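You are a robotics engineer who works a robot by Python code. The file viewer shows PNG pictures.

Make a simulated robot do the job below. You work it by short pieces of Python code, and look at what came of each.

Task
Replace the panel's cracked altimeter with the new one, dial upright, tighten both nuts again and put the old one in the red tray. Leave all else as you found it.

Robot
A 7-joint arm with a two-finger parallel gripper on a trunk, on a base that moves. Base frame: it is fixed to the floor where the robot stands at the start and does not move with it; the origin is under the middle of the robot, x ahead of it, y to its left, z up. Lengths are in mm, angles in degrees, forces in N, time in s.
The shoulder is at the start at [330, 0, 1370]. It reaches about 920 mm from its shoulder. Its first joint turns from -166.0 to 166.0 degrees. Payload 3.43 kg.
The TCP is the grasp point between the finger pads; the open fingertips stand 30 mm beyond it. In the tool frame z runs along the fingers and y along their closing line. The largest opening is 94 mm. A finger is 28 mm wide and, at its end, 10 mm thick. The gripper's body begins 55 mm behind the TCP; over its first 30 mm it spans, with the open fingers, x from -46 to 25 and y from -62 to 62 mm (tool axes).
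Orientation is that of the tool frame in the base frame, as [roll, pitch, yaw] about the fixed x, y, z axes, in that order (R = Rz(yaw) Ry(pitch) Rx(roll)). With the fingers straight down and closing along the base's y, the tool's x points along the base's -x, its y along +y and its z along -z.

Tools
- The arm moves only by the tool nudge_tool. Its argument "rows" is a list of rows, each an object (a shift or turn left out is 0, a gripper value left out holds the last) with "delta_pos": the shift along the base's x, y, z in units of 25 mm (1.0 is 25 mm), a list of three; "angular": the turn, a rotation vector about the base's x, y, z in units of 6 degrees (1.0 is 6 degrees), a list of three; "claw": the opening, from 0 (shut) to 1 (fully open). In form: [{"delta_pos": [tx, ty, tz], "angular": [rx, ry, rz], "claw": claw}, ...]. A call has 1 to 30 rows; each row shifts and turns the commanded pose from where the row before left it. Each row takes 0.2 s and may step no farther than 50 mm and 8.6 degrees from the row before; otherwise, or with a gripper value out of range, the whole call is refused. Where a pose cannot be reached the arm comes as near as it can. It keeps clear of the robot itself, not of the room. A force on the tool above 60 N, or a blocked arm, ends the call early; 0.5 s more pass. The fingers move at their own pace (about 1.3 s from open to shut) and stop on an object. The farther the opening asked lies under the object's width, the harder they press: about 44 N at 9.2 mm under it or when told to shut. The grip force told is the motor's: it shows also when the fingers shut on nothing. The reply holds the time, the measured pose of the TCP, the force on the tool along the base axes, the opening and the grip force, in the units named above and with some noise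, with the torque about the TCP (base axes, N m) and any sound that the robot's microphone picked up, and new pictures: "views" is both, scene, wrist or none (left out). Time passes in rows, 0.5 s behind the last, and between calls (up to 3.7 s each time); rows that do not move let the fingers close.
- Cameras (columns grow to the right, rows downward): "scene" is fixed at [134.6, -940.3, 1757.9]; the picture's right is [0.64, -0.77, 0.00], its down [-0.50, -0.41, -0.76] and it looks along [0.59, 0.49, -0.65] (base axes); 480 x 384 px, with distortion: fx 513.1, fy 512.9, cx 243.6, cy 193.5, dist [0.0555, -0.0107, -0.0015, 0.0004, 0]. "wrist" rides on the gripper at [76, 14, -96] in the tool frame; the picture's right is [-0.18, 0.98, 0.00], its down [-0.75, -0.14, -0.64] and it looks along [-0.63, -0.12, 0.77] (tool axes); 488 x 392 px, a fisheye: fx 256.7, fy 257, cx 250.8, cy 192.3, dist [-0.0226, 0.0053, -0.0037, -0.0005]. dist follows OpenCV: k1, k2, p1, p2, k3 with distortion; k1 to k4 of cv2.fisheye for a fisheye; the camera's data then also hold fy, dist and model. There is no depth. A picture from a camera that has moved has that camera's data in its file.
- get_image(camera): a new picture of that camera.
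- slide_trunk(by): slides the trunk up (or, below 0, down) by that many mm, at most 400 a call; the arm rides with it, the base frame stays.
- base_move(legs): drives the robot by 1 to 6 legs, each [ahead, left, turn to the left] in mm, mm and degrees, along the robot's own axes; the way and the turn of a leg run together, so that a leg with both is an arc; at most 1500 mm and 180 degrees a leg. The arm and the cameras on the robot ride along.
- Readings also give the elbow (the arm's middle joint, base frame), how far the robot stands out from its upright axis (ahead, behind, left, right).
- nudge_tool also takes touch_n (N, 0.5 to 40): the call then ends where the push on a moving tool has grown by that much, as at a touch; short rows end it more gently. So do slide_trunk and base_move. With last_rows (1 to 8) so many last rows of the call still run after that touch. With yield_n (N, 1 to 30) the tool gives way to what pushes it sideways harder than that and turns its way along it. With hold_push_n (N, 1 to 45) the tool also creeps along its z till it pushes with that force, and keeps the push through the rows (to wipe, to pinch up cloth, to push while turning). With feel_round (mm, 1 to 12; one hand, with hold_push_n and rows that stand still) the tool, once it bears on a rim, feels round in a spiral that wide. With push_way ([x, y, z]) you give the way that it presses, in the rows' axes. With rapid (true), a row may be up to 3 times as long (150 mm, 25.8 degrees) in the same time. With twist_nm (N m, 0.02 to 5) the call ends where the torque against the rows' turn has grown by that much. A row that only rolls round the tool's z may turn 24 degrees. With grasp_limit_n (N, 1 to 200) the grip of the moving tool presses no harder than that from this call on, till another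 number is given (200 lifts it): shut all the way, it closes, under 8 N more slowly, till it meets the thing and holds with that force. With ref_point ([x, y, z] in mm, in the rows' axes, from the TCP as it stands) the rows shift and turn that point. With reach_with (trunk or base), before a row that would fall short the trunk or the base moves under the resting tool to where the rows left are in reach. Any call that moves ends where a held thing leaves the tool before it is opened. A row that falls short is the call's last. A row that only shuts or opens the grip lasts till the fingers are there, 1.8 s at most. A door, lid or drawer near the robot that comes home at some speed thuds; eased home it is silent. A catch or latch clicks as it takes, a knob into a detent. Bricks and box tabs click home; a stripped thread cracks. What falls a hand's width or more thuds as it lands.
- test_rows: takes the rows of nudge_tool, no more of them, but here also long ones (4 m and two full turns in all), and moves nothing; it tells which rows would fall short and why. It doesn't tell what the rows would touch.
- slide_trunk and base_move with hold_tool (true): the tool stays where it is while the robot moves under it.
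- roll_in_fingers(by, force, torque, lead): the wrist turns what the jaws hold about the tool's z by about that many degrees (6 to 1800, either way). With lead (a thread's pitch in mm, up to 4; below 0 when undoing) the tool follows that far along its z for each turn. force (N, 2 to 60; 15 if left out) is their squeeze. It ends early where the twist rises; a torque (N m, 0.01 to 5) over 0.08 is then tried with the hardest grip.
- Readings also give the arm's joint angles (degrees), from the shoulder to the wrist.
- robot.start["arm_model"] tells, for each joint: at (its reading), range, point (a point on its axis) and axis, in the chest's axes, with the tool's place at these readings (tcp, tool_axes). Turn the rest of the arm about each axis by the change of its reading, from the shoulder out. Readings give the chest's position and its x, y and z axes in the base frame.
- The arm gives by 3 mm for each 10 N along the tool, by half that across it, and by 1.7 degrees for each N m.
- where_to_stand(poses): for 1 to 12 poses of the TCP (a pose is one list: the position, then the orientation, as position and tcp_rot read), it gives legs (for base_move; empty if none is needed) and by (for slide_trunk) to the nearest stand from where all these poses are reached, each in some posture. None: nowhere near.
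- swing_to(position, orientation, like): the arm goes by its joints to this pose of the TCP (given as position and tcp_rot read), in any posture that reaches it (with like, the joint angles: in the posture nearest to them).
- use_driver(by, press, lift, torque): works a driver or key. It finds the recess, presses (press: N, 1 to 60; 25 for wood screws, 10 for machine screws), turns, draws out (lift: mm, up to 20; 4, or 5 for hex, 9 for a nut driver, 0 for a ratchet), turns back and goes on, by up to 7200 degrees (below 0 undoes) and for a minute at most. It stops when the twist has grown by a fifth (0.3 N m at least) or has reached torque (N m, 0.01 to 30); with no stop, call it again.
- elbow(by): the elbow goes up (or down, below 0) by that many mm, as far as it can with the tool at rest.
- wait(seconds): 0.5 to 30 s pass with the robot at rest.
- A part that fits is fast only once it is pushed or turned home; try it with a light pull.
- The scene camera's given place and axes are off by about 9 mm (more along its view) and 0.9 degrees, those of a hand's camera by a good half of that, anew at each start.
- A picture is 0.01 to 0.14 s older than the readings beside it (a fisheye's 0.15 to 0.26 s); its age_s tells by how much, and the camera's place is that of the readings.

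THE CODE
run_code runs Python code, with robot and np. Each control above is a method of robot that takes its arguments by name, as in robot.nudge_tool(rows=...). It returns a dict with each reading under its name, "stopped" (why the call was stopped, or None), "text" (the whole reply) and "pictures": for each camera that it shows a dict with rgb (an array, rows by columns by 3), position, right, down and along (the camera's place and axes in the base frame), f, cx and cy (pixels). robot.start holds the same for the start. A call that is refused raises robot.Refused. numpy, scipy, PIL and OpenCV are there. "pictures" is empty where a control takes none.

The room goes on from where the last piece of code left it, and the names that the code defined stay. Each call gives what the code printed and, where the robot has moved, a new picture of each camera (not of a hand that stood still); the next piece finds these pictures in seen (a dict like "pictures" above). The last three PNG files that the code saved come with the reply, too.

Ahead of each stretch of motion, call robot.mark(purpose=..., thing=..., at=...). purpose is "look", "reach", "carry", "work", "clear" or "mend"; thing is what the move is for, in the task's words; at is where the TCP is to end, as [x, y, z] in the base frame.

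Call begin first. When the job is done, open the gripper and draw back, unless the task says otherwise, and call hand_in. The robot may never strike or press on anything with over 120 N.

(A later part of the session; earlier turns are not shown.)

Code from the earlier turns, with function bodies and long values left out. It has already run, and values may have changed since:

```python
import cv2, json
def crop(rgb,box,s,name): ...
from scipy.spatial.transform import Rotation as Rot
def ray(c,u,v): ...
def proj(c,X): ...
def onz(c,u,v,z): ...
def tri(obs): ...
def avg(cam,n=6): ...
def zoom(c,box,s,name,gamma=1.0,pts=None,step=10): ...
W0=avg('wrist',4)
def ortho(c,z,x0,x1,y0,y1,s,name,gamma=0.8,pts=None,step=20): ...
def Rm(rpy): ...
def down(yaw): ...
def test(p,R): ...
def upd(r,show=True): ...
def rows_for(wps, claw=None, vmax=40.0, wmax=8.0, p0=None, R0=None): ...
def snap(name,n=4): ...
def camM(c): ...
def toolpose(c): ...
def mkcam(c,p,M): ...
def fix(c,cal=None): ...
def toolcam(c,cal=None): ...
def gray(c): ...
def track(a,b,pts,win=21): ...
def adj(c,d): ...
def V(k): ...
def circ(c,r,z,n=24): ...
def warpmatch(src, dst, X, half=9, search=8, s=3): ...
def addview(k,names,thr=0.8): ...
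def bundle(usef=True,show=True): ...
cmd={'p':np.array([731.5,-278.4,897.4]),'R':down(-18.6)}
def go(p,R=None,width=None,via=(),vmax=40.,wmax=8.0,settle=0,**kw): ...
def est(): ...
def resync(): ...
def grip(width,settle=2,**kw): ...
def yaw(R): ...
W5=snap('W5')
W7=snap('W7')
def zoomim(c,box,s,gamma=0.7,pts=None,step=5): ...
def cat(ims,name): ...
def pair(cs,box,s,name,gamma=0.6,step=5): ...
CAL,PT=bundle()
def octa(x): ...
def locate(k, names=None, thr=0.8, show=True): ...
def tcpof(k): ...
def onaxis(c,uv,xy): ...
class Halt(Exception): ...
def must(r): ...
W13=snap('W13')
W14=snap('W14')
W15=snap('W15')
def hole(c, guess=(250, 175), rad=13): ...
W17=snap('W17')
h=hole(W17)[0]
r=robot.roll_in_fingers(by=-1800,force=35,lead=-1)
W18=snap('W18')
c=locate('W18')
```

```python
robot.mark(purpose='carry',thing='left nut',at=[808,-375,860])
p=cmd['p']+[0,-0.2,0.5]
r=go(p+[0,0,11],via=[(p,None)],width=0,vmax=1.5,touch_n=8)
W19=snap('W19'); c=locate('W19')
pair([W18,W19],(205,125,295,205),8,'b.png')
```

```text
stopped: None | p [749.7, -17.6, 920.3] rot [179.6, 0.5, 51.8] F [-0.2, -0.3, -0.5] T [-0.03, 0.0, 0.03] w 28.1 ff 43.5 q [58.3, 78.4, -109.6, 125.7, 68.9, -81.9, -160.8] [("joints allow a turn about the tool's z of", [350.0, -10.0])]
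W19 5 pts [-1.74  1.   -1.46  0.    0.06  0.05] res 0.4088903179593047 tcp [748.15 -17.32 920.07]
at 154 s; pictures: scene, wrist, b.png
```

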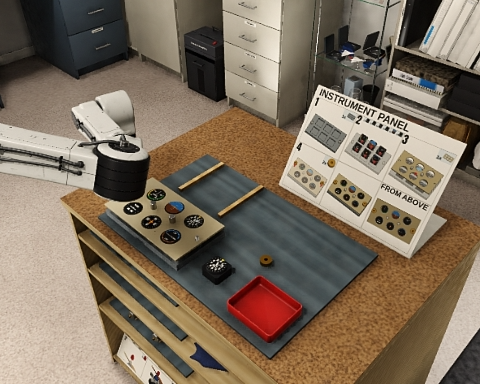

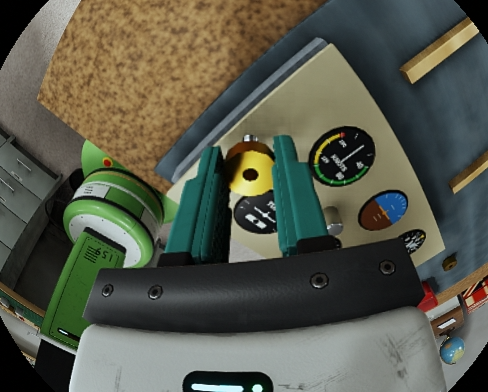

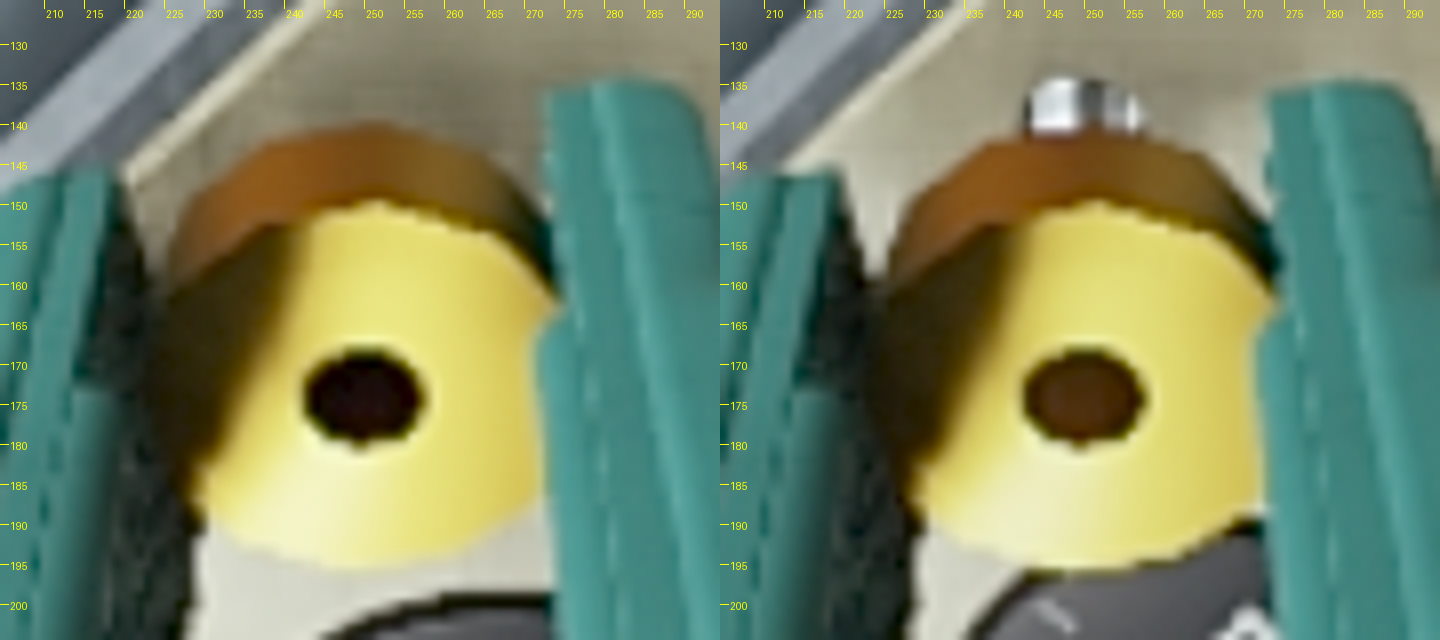

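```python
must(go([808,-375,868],down(91.6),via=[(cmd['p']+[0,-8,16],down(228)),([795,-310,936],down(120)),([807,-368,900],down(99))],vmax=30))
r=go([808,-375,855],vmax=2,touch_n=2.5)
W20=snap('W20')
pair([W19,W20],(205,125,295,205),8,'b.png')
```

```text
stopped: None | p [806.7, -375.2, 867.8] rot [-180.0, -0.2, -88.4] F [-0.9, 0.2, -0.5] T [0.0, 0.03, -0.03] w 28.1 ff 43.9 q [71.6, 69.4, -95.6, 76.4, 70.8, -80.1, -84.0] [("joints allow a turn about the tool's z of", [280.0, -90.0])]
stopped: stopped in row 7: the force on the tool changed by as much as was asked; the commanded pose now lies on the row's line, as far along as the tool got | p [807.5, -375.5, 860.4] rot [-180.0, -0.2, -88.3] F [0.1, -0.4, -0.9] T [0.0, 0.0, -0.02] w 28.1 ff 43.3 q [71.3, 68.8, -95.7, 75.4, 70.4, -79.6, -84.5] [("joints allow a turn about the tool's z of", [280.0, -90.0]), ('stopped in row 7', "the force on the tool changed by as much as was asked; the commanded pose now lies on the row's line, as far along as the tool got")]
resync [ 807.44 -375.71  860.65] [179.99  -0.21 -88.36]
at 160 s; pictures: scene, wrist, b.png
```

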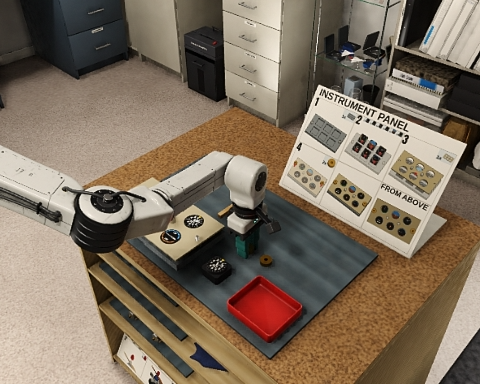

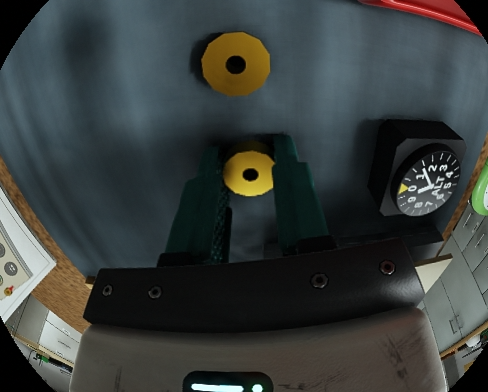

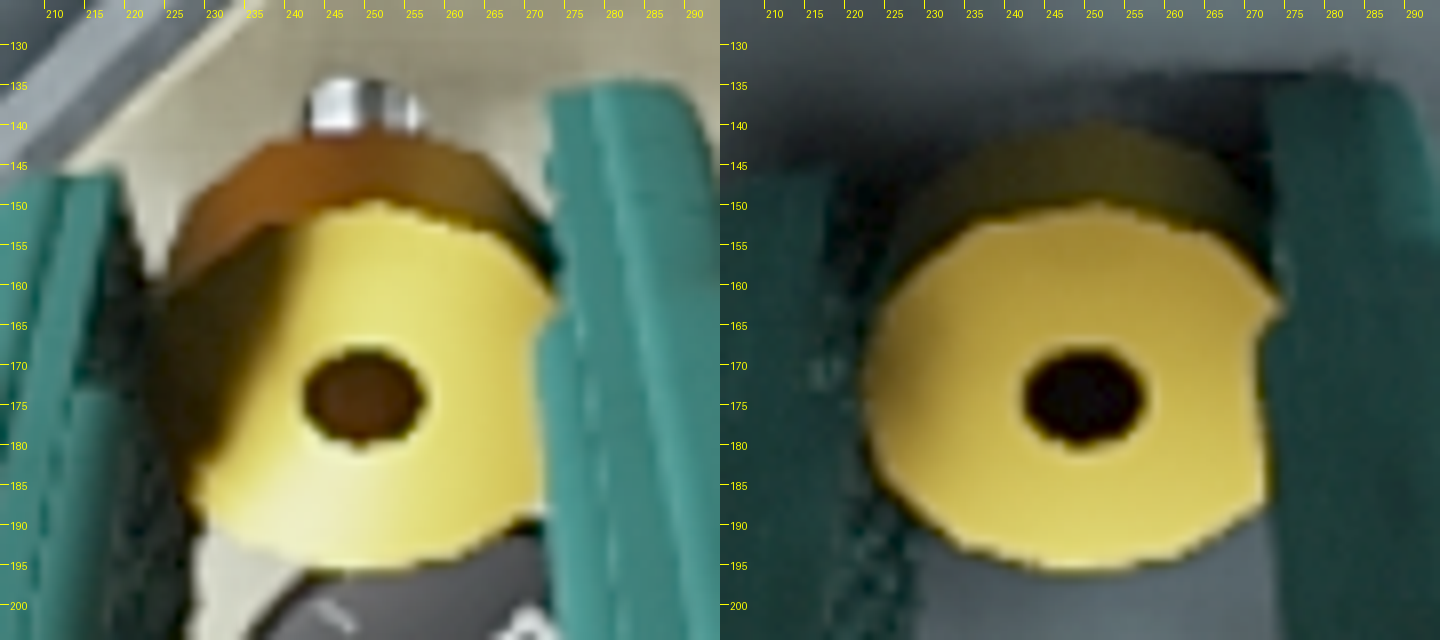

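```python
NUT2=cmd['p'].copy()
robot.mark(purpose='clear',thing='left nut',at=[807.4,-375.7,890])
must(grip(44,settle=0))
W21=snap('W21')
PC=(PT['nutR']+np.array([748.2,-16.7,883.5]))/2; print(PC)
robot.mark(purpose='reach',thing='face plate posts',at=[PC[0],PC[1],900])
must(go([PC[0],PC[1],935],down(-3.8),width=94,via=[(cmd['p']+[0,0,30],None),([790,-320,938],down(62))],vmax=36,settle=2))
W22=snap('W22'); c=locate('W22')
ortho(c,884.5,700,780,-208,-88,10,'a.png',step=5,pts=np.vstack([circ(PT[n],7,0) for n in ('postL','postR')]))
zoom(W22,(20,0,488,270),3,'b.png',0.7,step=20)
```

```text
stopped: None | p [806.8, -374.4, 861.1] rot [-180.0, -0.2, -88.3] F [-0.4, 0.6, 0.2] T [-0.01, 0.02, 0.01] w 44.0 ff 0.0 q [71.3, 68.8, -95.8, 75.6, 70.3, -79.7, -84.4] [('mean force', [0.0, -0.05, -0.17]), ("joints allow a turn about the tool's z of", [280.0, -90.0])]
[ 739.4  -148.01  883.45]
stopped: None | p [740.5, -149.0, 936.8] rot [-179.8, 0.0, 176.2] F [-0.8, 0.6, 0.1] T [-0.02, 0.02, -0.01] w 93.6 ff 0.0 q [77.0, 64.6, -97.5, 123.2, 64.7, -97.9, 49.9] [('mean force', [-0.51, 0.59, -0.17]), ("joints allow a turn about the tool's z of", [130.0, -230.0])]
W22 8 pts [-0.97 -0.72 -0.48  0.   -0.05  0.1 ] res 0.5241212168857601 tcp [ 739.18 -148.49  934.77]
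at 164 s; pictures: scene, wrist, a.png, b.png
```

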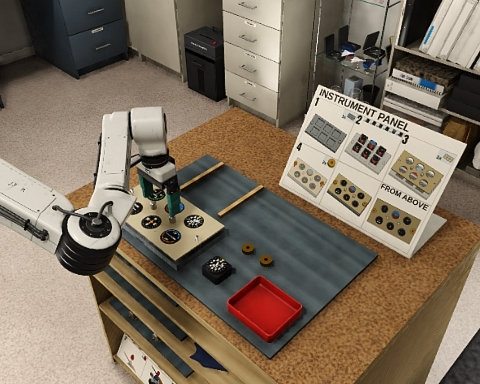

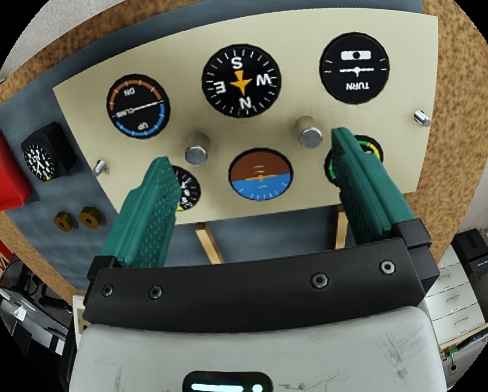

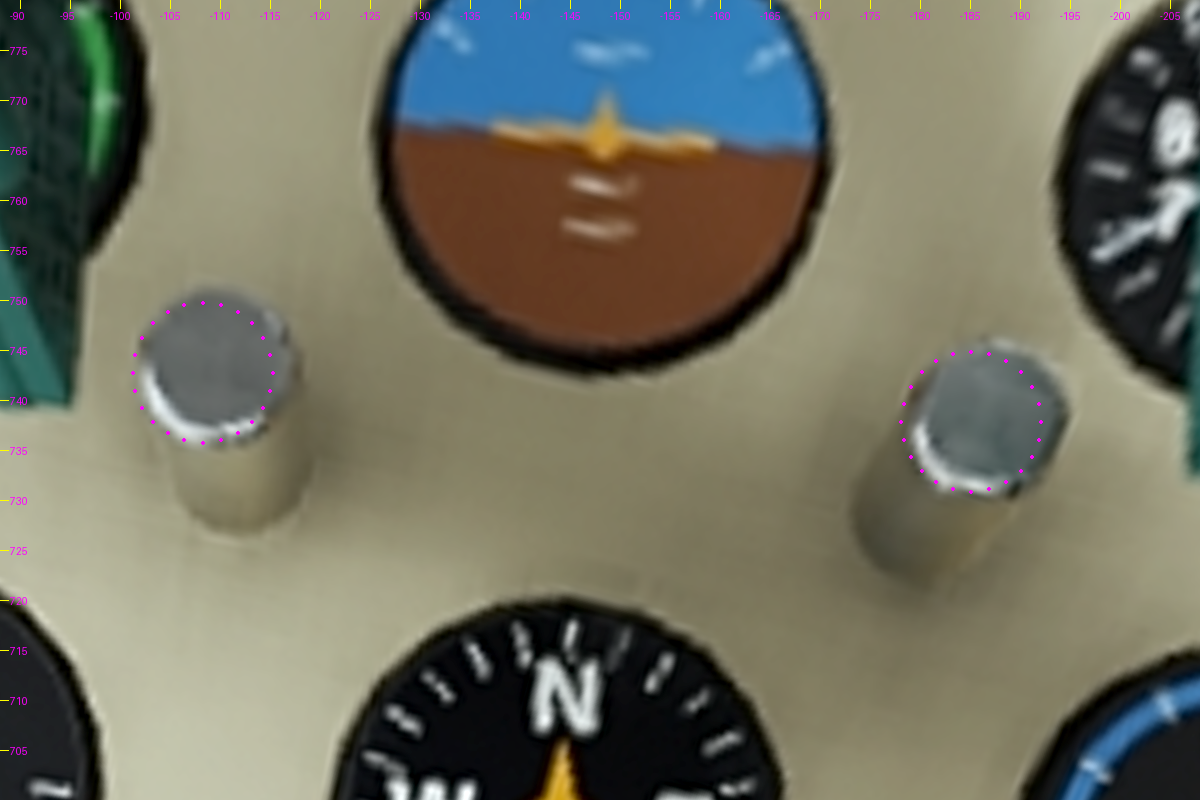

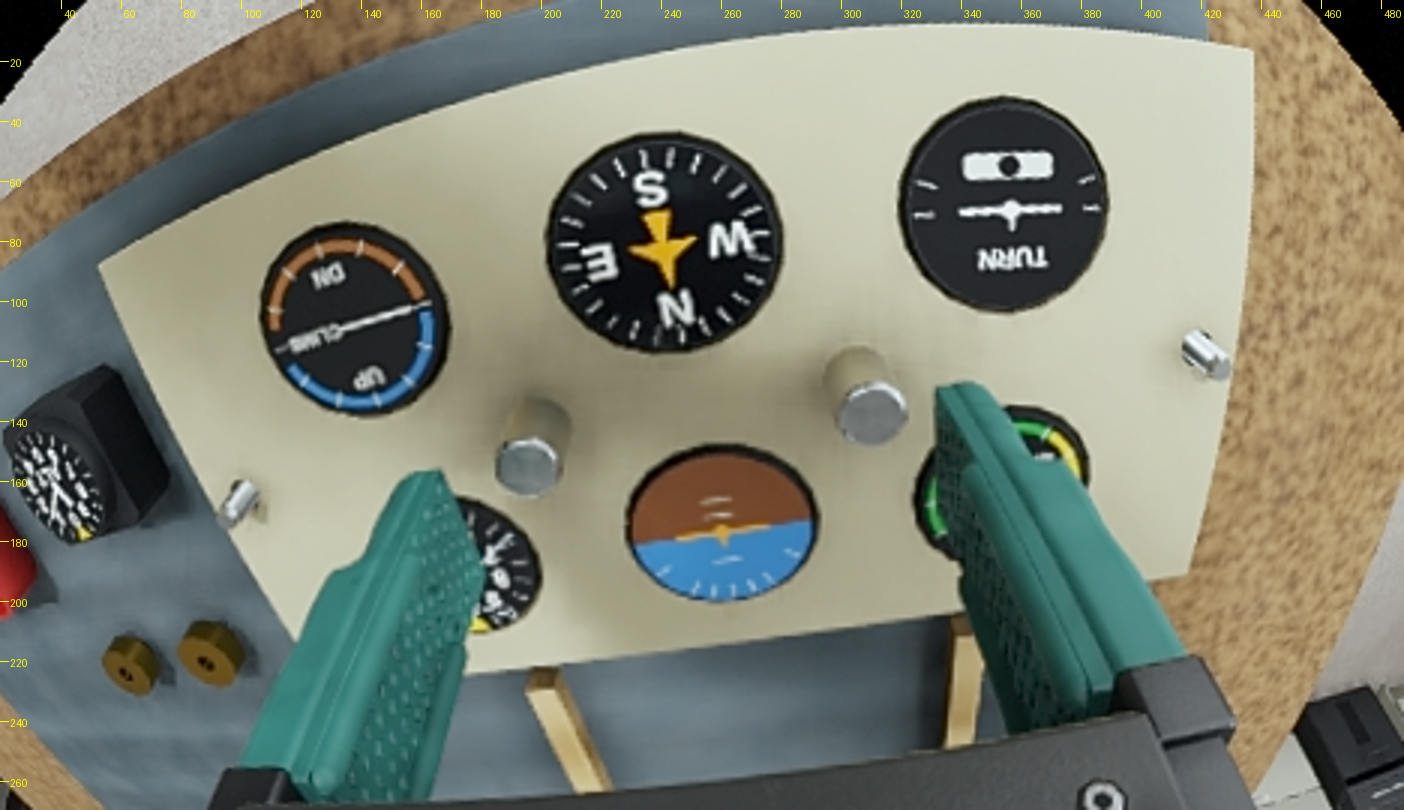

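```python
ct=toolcam(W0); print('held nut in tool',onz(ct,250,175.5,16.5))
must(go(cmd['p']+[0.2,0.4,-15.5],width=94,vmax=8,settle=2))
W23=snap('W23'); c=locate('W23')
def toolortho(W,z,x0,x1,y0,y1,s,name,pts=None,step=5,gamma=0.7):
    return ortho(toolcam(W),z,x0,x1,y0,y1,s,name,gamma=gamma,pts=pts,step=step)
zt=tcpof('W23')[2]-886.5
toolortho(W23,zt,-20,20,-60,60,11,'a.png',pts=np.vstack([circ([0,38],8,0),circ([0,-38],8,0)]))
```

```text
held nut in tool [-0.39 -0.18 16.5 ]
stopped: None | p [739.6, -147.9, 918.5] rot [-179.9, -0.1, 176.3] F [-0.5, -0.3, -0.9] T [-0.02, 0.01, -0.03] w 93.6 ff 0.0 q [77.2, 63.4, -99.2, 122.0, 62.7, -96.7, 49.1] [('mean force', [0.2, 0.24, -0.87]), ("joints allow a turn about the tool's z of", [130.0, -230.0])]
W23 9 pts [-0.55  0.23  0.12  0.07  0.05  0.04] res 1.3348238590297685 tcp [ 739.13 -148.04  918.97]
at 165 s; pictures: scene, wrist, a.png
```

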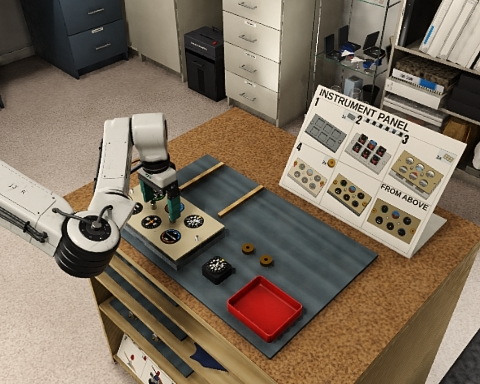

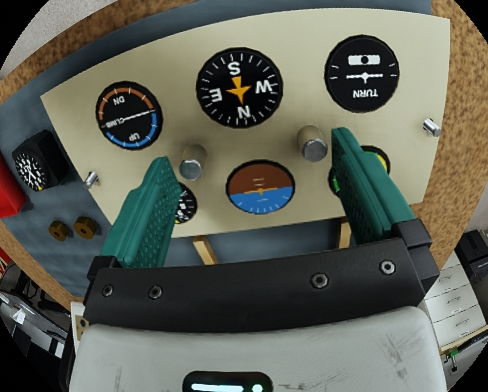

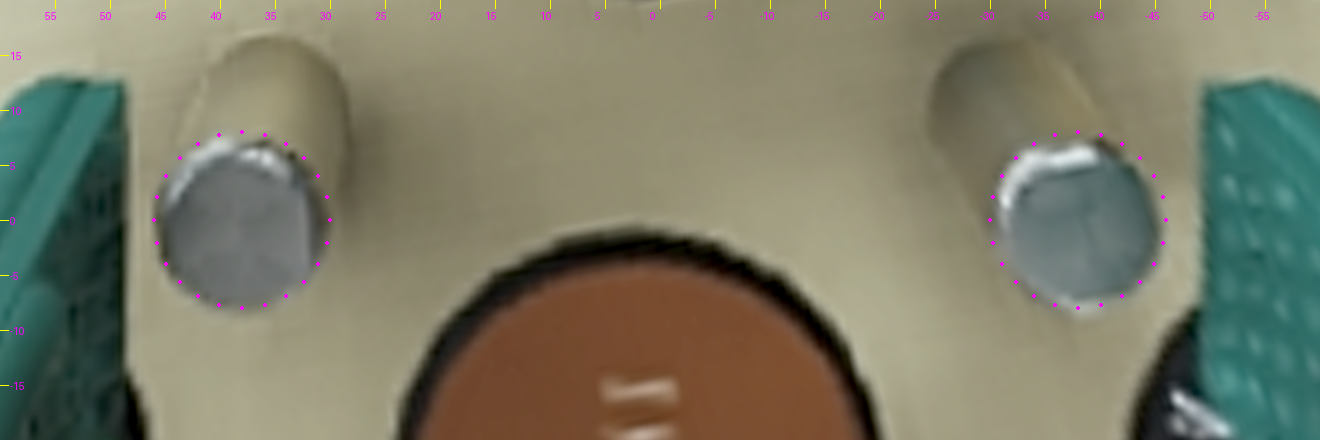

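```python
must(go(cmd['p']+[0,0,-19],vmax=4,touch_n=4))
must(grip(0,settle=4,grasp_limit_n=200))
PLcmd=cmd['p'].copy(); PLR=cmd['R']
W24=snap('W24'); c=locate('W24')
zt=tcpof('W24')[2]-886.5
toolortho(W24,zt,-20,20,-60,60,11,'a.png',pts=np.vstack([circ([0,38],8,0),circ([0,-38],8,0)]))
```

```text
stopped: None | p [738.8, -146.8, 899.0] rot [-179.9, -0.1, 176.3] F [0.1, -0.1, 0.0] T [0.02, -0.01, -0.02] w 93.6 ff 0.1 q [77.5, 62.0, -101.2, 120.5, 60.5, -95.3, 48.1] [("joints allow a turn about the tool's z of", [140.0, -230.0])]
stopped: None | p [739.0, -146.4, 898.5] rot [180.0, -0.2, 176.4] F [0.4, 0.3, 0.0] T [0.02, 0.01, 0.03] w 90.9 ff 43.5 q [77.4, 61.9, -101.2, 120.4, 60.5, -95.3, 48.1] [('mean force', [-0.14, -0.15, 0.14]), ("joints allow a turn about the tool's z of", [140.0, -230.0])]
W24 7 pts [-0.82 -0.9  -0.21  0.09 -0.05 -0.05] res 0.4656856319227103 tcp [ 738.95 -147.63  899.29]
at 169 s; pictures: scene, wrist, a.png
```

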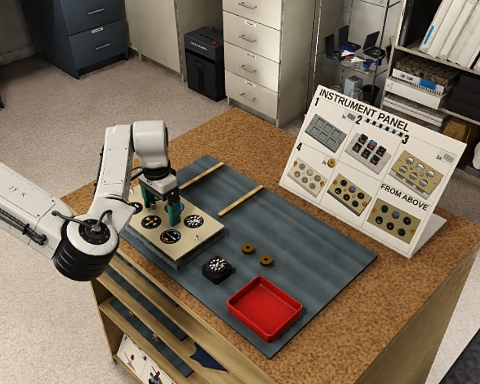

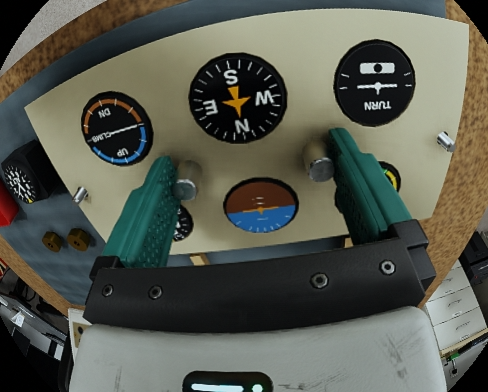

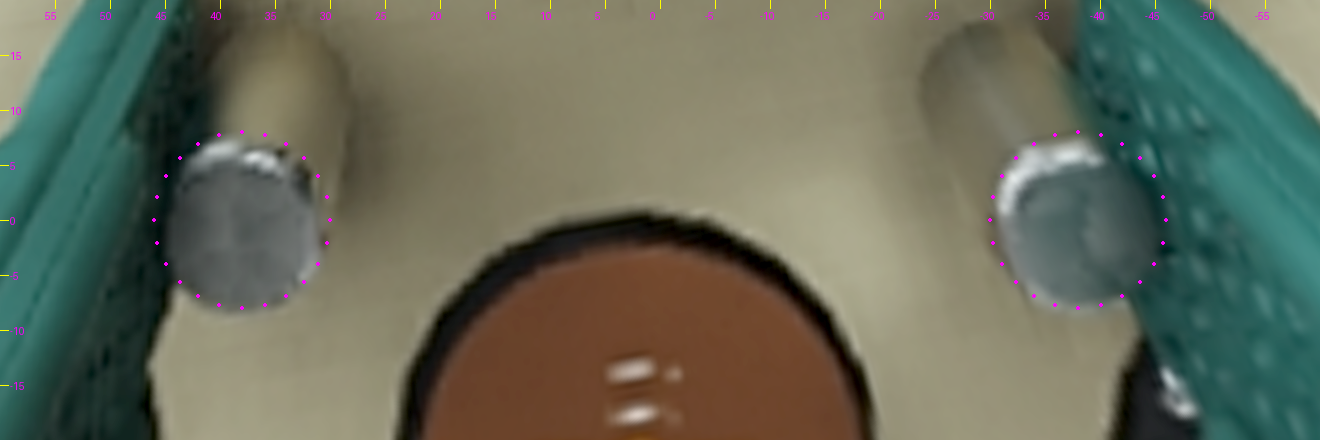

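```python
robot.mark(purpose='carry',thing='face plate',at=[941,-162,876])
must(go(cmd['p']+[0,0,28],vmax=2.5,touch_n=14,settle=3))
W25=snap('W25'); S2=avg('scene',4)
zoom(S2,(100,150,250,290),7,'a.png',0.7)
cat([zoomim(W25,(55,160,115,225),10),zoomim(W25,(415,110,475,175),10)],'b.png')
pp=np.array([(238,104),(376,87),(261,209),(118,130),(468,25),(25,106)],float); print(track(W24,W25,pp)-pp)
```

```text
stopped: None | p [738.0, -146.7, 928.4] rot [180.0, -0.1, 176.4] F [0.1, -1.2, -2.5] T [0.01, -0.02, 0.02] w 90.9 ff 43.7 q [77.1, 64.1, -98.2, 122.9, 64.0, -97.5, 49.8] [('mean force', [-0.1, 0.01, -1.99]), ("joints allow a turn about the tool's z of", [130.0, -230.0])]
[[  6.88   2.86]
 [ 22.3  -11.72]
 [-34.3   12.76]
 [ -2.96   3.78]
 [ -0.02   0.05]
 [  0.21   0.15]]
at 173 s; pictures: scene, wrist, a.png, b.png
```

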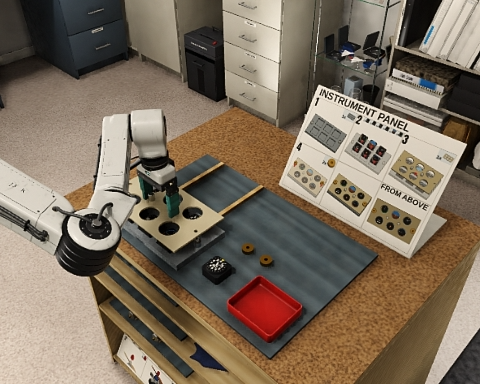

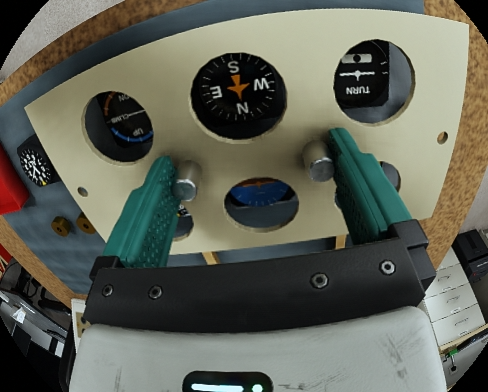

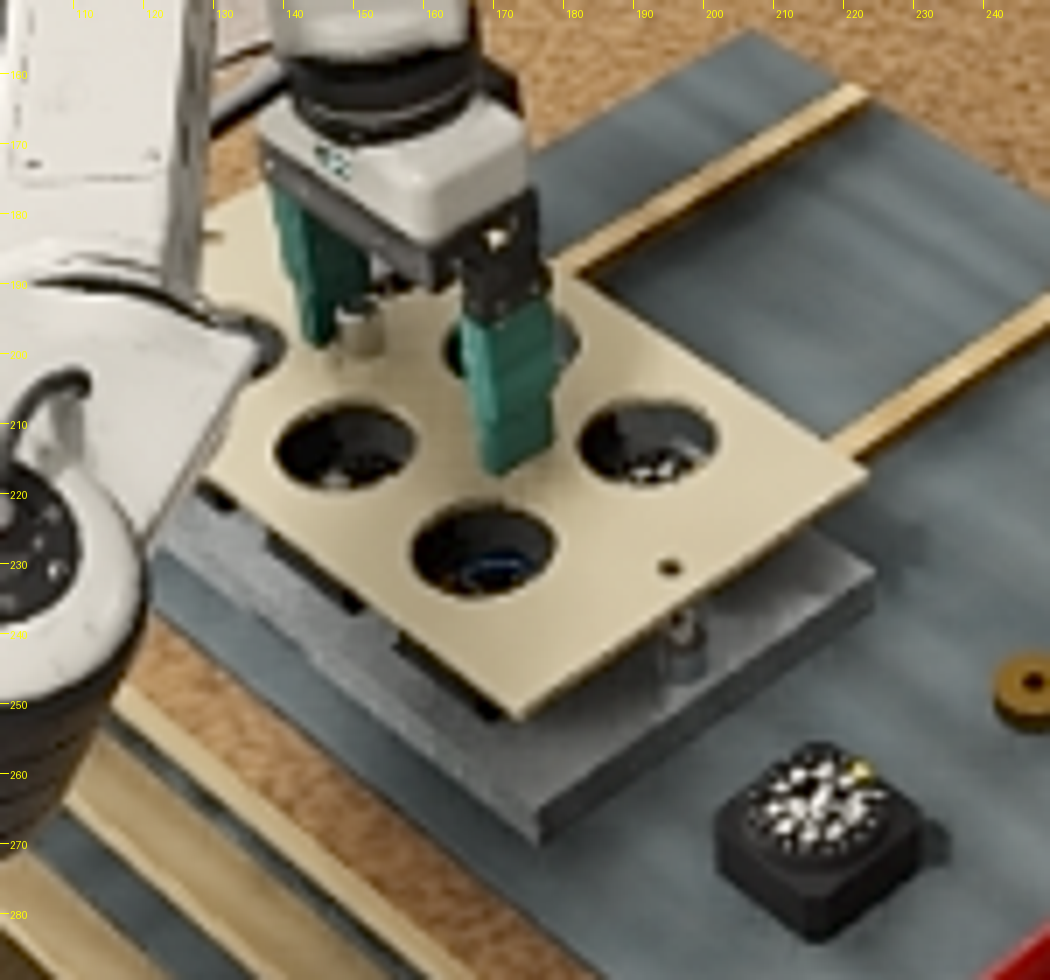

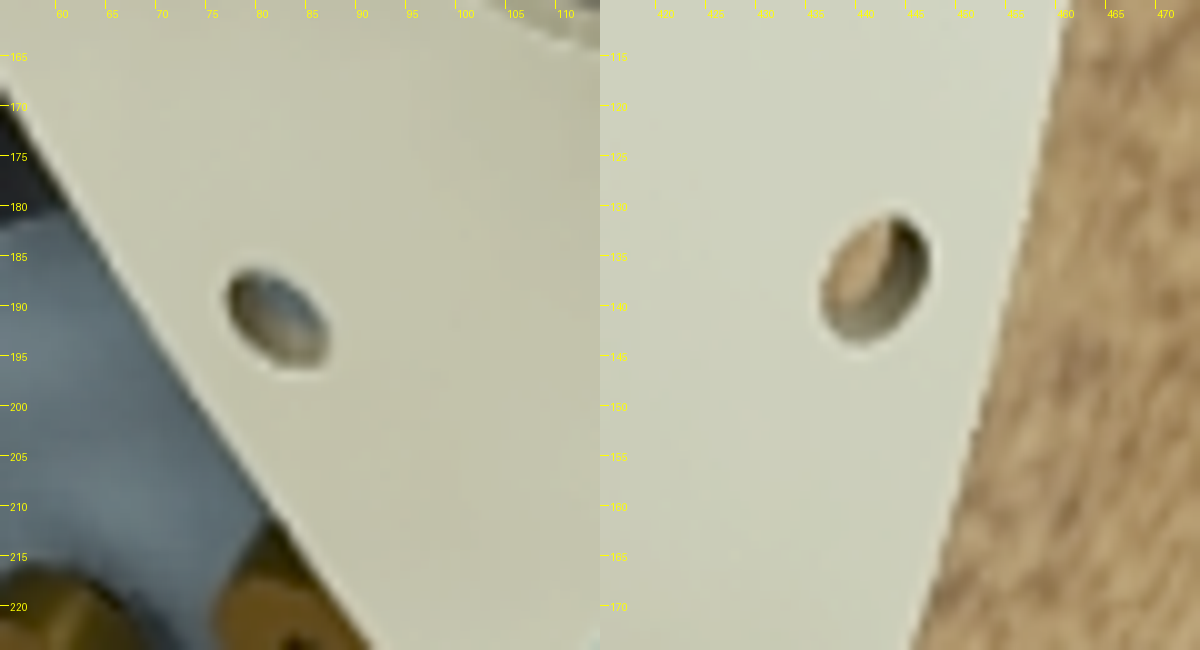

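```python
print(onz(V('W1'),309,242.5,839.4))
must(go([942,-163,884],via=[(cmd['p']+[15,-1,5],None),([925,-162,930],None)],vmax=24))
r=go([942,-163,868],vmax=2,touch_n=3)
W26=snap('W26'); print(track(W24,W26,pp)[-2:]-pp[-2:])
S2=avg('scene',4); zoom(S2,(100,120,300,290),6,'a.png',0.7)
```

```text
[1024.46 -249.08  839.4 ]
stopped: None | p [941.3, -163.2, 885.1] rot [180.0, 0.2, 176.2] F [-0.3, -0.3, -2.9] T [0.03, -0.02, 0.02] w 90.9 ff 43.5 q [44.2, 68.0, -88.2, 68.9, 68.7, -83.7, 29.2] [("joints allow a turn about the tool's z of", [150.0, -200.0])]
stopped: stopped in row 6: the force on the tool changed by as much as was asked; the commanded pose now lies on the row's line, as far along as the tool got | p [941.6, -163.5, 877.8] rot [-180.0, 0.0, 176.2] F [-0.2, -0.5, 0.7] T [0.12, 0.11, 0.02] w 90.9 ff 42.8 q [43.7, 67.6, -88.1, 67.8, 68.5, -83.3, 28.7] [("joints allow a turn about the tool's z of", [150.0, -200.0]), ('stopped in row 6', "the force on the tool changed by as much as was asked; the commanded pose now lies on the row's line, as far along as the tool got")]
resync [ 941.93 -163.82  877.4 ] [179.98   0.01 176.21]
[[-0.25  0.06]
 [-0.34 -0.14]]
at 177 s; pictures: scene, wrist, a.png
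```

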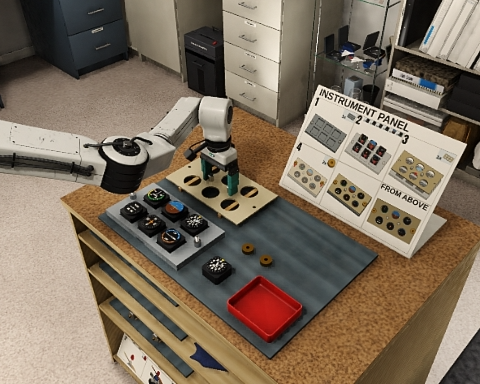

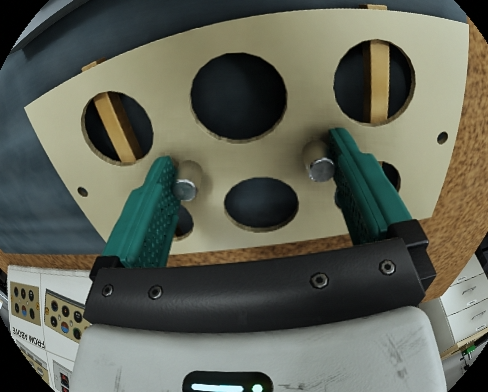

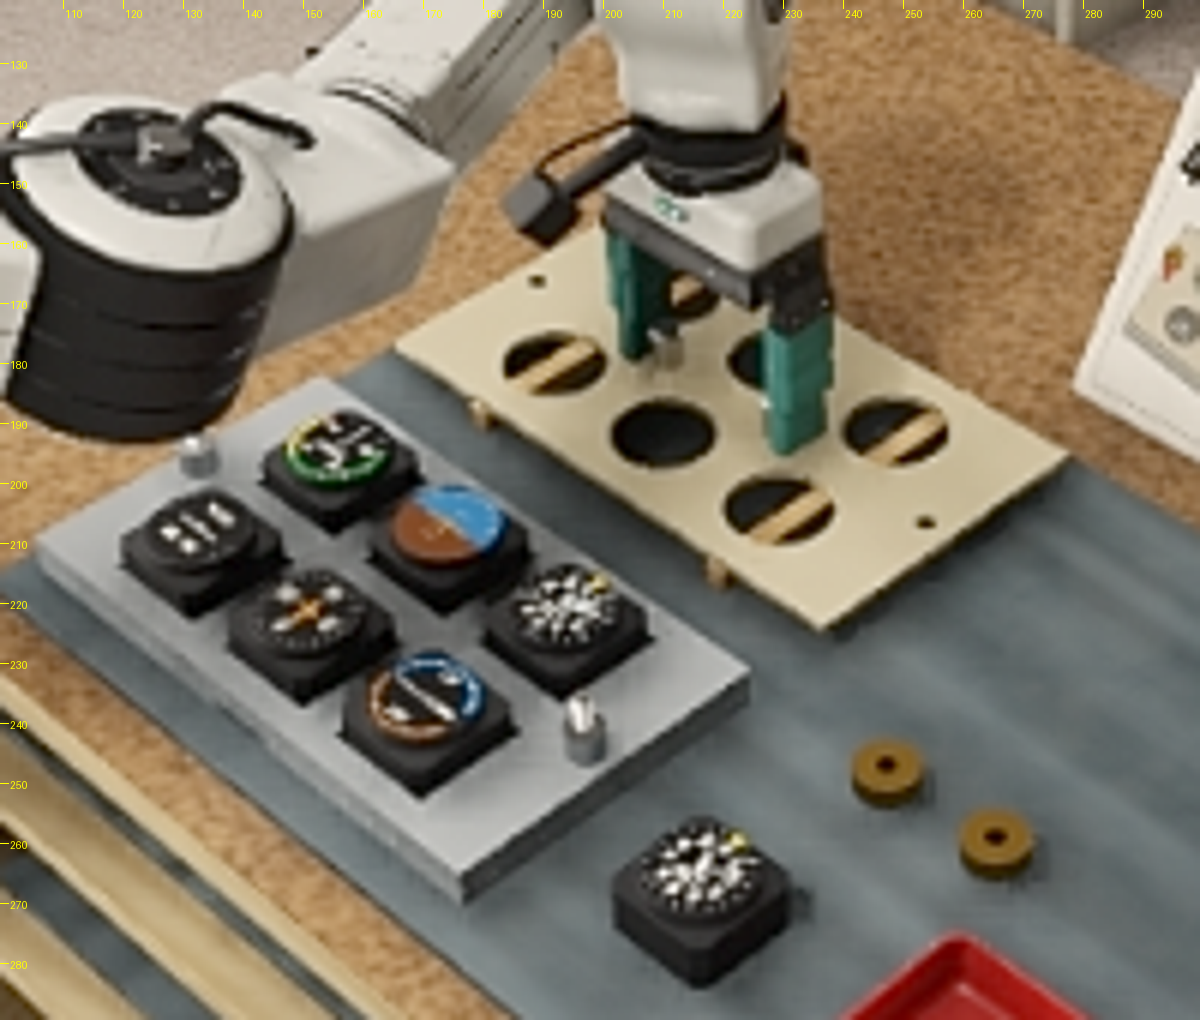

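```python
PRcmd=cmd['p'].copy(); PRR=cmd['R']
robot.mark(purpose='clear',thing='face plate',at=[942,-163.8,900])
must(grip(94,settle=0))
W27=snap('W27')
must(go(cmd['p']+[0,0,21],vmax=6))
OLD=PC+Rot.from_euler('z',-3.8,degrees=True).apply([38,-76,0]); print(OLD)
robot.mark(purpose='reach',thing='cracked altimeter',at=[OLD[0],OLD[1],881])
must(go([OLD[0],OLD[1],912],down(-3.8),width=62,via=[(cmd['p']+[-12,-4,18],None),([800,-215,922],None)],vmax=32,settle=2))
W28=snap('W28'); c=locate('W28',['compass','turn','horizon','newalt','newyel','oldyel'])
oo=octa([OLD[0],OLD[1],-3.8,27,5,861.6,848])
ortho(c,861.6,690,830,-300,-150,7,'a.png',gamma=0.55,step=10,pts=[oo[k] for k in oo if k[0]=='t'])
zoom(W28,(100,0,420,260),4,'b.png',0.55,step=20)
```

```text
stopped: None | p [941.3, -161.5, 878.7] rot [-180.0, 0.0, 176.2] F [0.3, 0.8, 0.4] T [-0.02, 0.02, 0.0] w 94.2 ff 0.1 q [43.7, 67.6, -88.1, 67.9, 68.4, -83.4, 28.9] [('mean force', [-0.16, 0.28, 0.1]), ("joints allow a turn about the tool's z of", [150.0, -200.0])]
stopped: None | p [941.3, -163.1, 896.8] rot [-180.0, 0.0, 176.2] F [-0.6, -0.4, -0.3] T [-0.02, 0.0, 0.04] w 94.2 ff 0.1 q [44.4, 68.7, -86.9, 70.2, 68.9, -85.6, 29.7] [("joints allow a turn about the tool's z of", [150.0, -200.0])]
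[ 772.28 -226.36  883.45]
stopped: None | p [772.3, -225.0, 911.7] rot [-180.0, 0.1, 176.2] F [0.3, 0.3, 0.7] T [0.0, -0.02, 0.01] w 61.8 ff 0.1 q [77.1, 64.8, -95.2, 109.0, 64.5, -93.4, 35.9] [('mean force', [-0.36, 0.0, -0.53]), ("joints allow a turn about the tool's z of", [150.0, -210.0])]
W28 5 pts [-0.   -0.4  -0.08  0.01 -0.03  0.03] res 0.17485285495948236 tcp [ 772.28 -225.46  911.51]
at 181 s; pictures: scene, wrist, a.png, b.png
```

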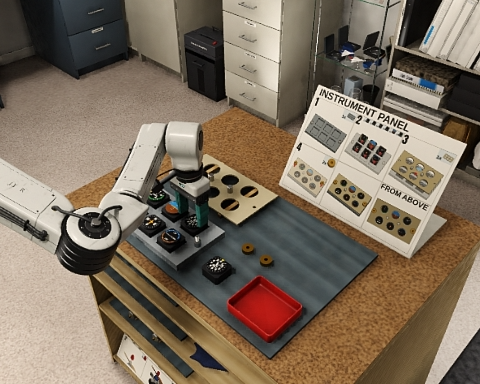

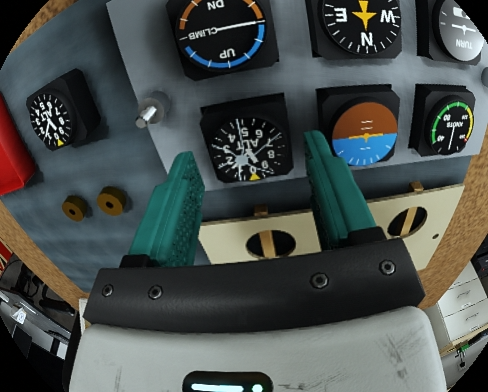

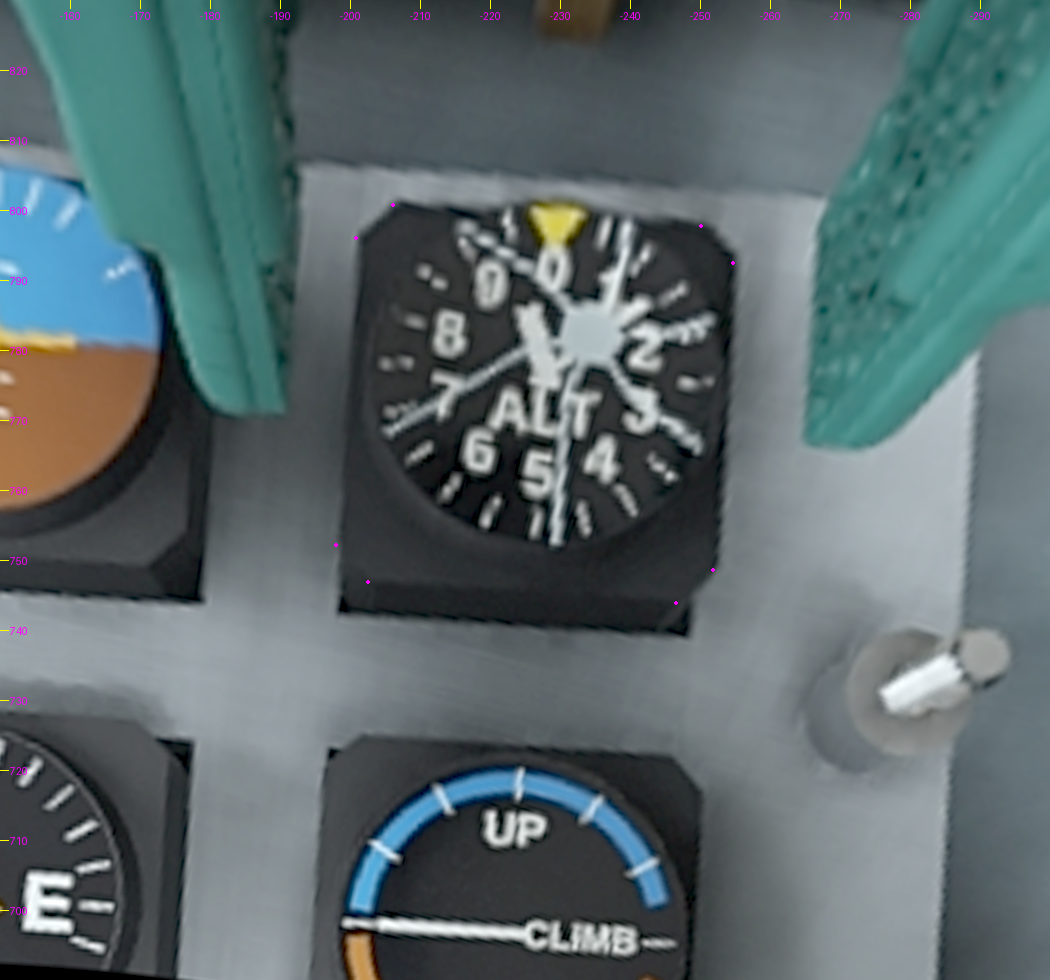

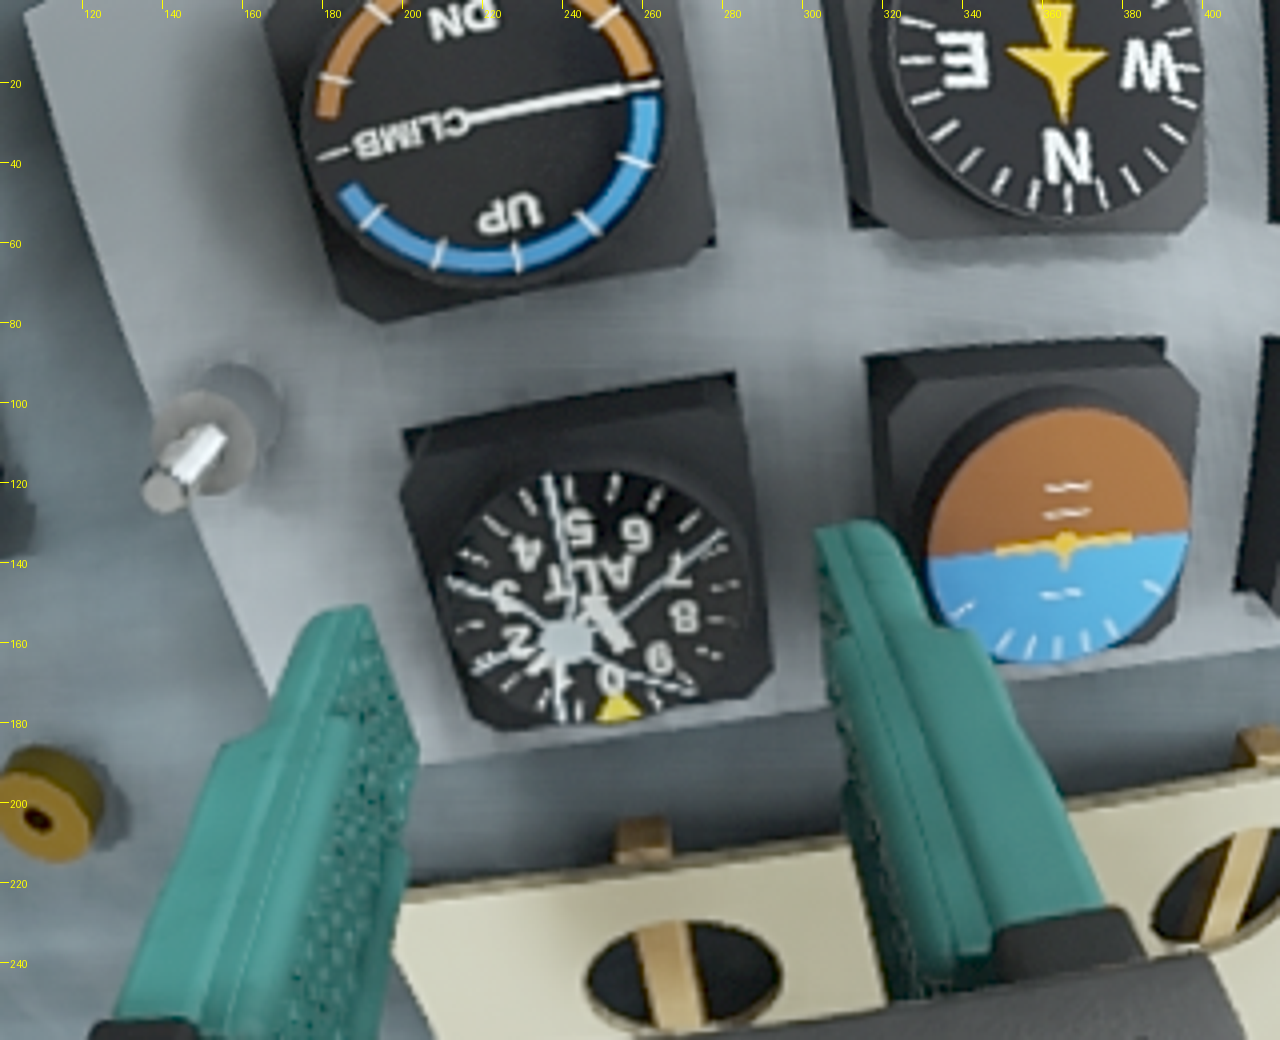

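```python
for z in (846,848,850,852):
    q=[onz(c,*uv,z) for uv in [(199.8,106.7),(283.3,92.2),(315.3,88.3),(390.7,83.7)]]
    print(z,q[0],q[1],np.linalg.norm(q[0]-q[1]),np.linalg.norm(q[0]-q[2]),np.linalg.norm(q[1]-q[3]), Rot.from_euler('z',3.8,degrees=True).apply((q[0]+q[1])/2-OLD))
print(onaxis(c,(140.7,122),PT['nutR']),onaxis(c,(150.4,110),PT['nutR']))
zoom(W28,(125,80,185,140),14,'a.png',0.8,step=5)
```

```text
846 [ 743.63 -253.06  846.  ] [ 747.63 -197.37  846.  ] 55.83621525143357 77.11025691437878 77.08764869320281 [-26.66  -0.62 -37.45]
848 [ 743.   -252.46  848.  ] [ 746.96 -197.46  848.  ] 55.14070723012151 76.14975481071932 76.12742820245542 [-27.33  -0.41 -35.45]
850 [ 742.38 -251.86  850.  ] [ 746.29 -197.55  850.  ] 54.445199208809456 75.18925270705986 75.16720771170802 [-27.99  -0.2  -33.45]
852 [ 741.75 -251.25  852.  ] [ 745.61 -197.64  852.  ] 53.74969118749738 74.22875060340041 74.20698722096066 [-28.66   0.01 -31.45]
(np.float64(879.77), array([-0.29, -0.24])) (np.float64(862.23), array([0.07, 0.06]))
at 181 s; pictures: a.png
```

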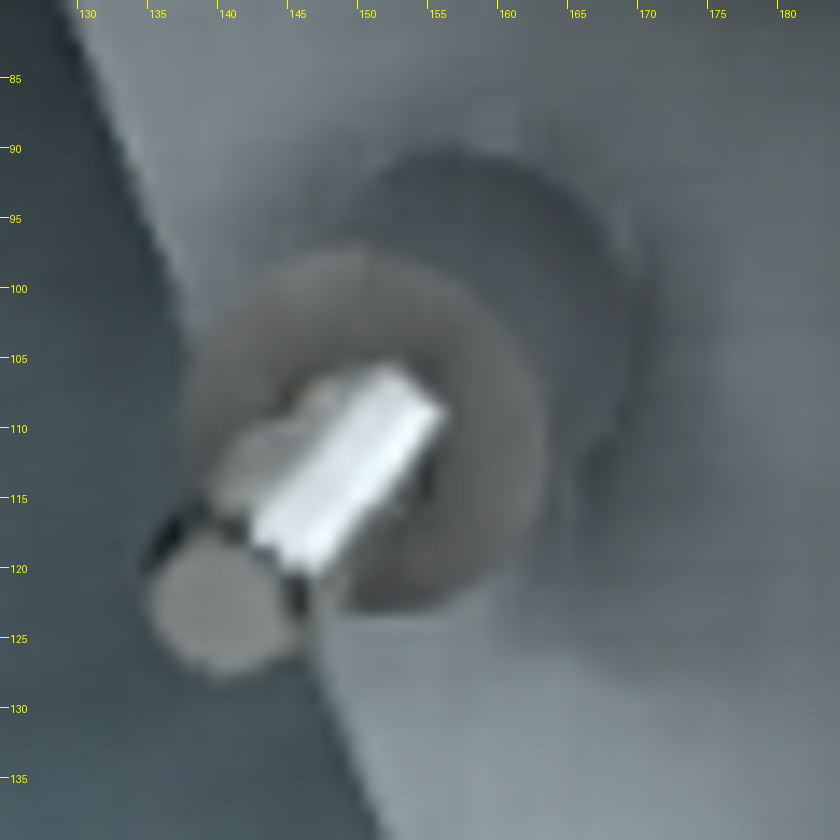

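```python
must(go(cmd['p']+[0,-1.1,-30.3],via=[(cmd['p']+[0,-1.1,-12],None)],vmax=5,touch_n=5))
must(grip(0,settle=3,grasp_limit_n=30))
OLDcmd=cmd['p'].copy()
W29=snap('W29'); c=locate('W29',['compass','turn','horizon','newalt','newyel','oldyel'])
```

```text
stopped: None | p [771.8, -226.8, 882.5] rot [-180.0, 0.0, 176.2] F [0.3, 0.3, 0.3] T [0.0, -0.02, -0.03] w 61.8 ff 0.1 q [77.2, 62.5, -97.4, 106.3, 61.6, -91.1, 34.4] [("joints allow a turn about the tool's z of", [160.0, -210.0])]
stopped: None | p [771.8, -227.0, 883.0] rot [-180.0, 0.0, 176.1] F [-0.9, -0.1, 3.6] T [-0.03, 0.02, 0.04] w 53.5 ff 26.0 q [77.2, 62.5, -97.4, 106.3, 61.6, -91.2, 34.4] [('mean force', [-0.74, 0.3, 0.89]), ("joints allow a turn about the tool's z of", [160.0, -210.0])]
W29 4 pts [-0.08 -0.74 -0.54 -0.03  0.02 -0.01] res 0.11733436949134557 tcp [ 771.66 -227.29  881.76]
at 185 s; pictures: scene, wrist
```

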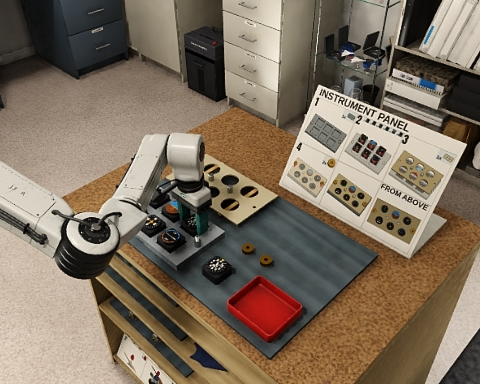

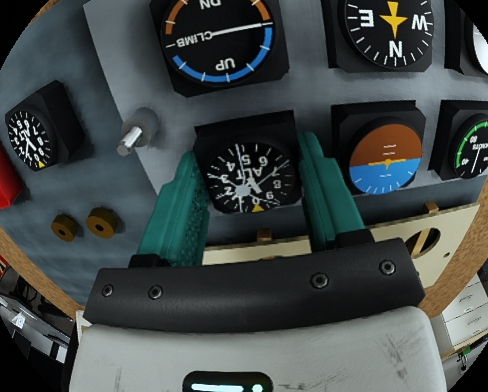

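```python
TR=[tri([(V('S1'),*a),(V('W1'),*b)]) for a,b in [((259.5,275.5),(116,139)),((227.5,303),(84,64)),((302,307),(56,160)),((269,336),(26,99))]]
print(TR); TC=np.mean([t[0] for t in TR],0); print(TC)
robot.mark(purpose='carry',thing='cracked altimeter',at=[TC[0],TC[1],876])
must(go(cmd['p']+[0,0,15],vmax=3,touch_n=10))
W30=snap('W30')
pair([W29,W30],(180,90,320,230),5,'b.png',0.5,10)
```

```text
[(array([ 747.7 , -461.96,  853.75]), [0.3, 0.3]), (array([ 641.22, -456.94,  853.82]), [1.2, 1.2]), (array([ 738.48, -588.24,  854.55]), [1.2, 1.2]), (array([ 631.79, -579.28,  857.02]), [0.8, 0.8])]
[ 689.8  -521.61  854.78]
stopped: None | p [772.3, -226.9, 894.2] rot [-180.0, 0.0, 176.2] F [0.2, 0.1, -1.1] T [-0.02, -0.01, 0.01] w 53.5 ff 26.1 q [77.2, 63.3, -96.1, 107.6, 62.7, -92.6, 34.9] [("joints allow a turn about the tool's z of", [150.0, -210.0])]
at 187 s; pictures: scene, wrist, b.png
```

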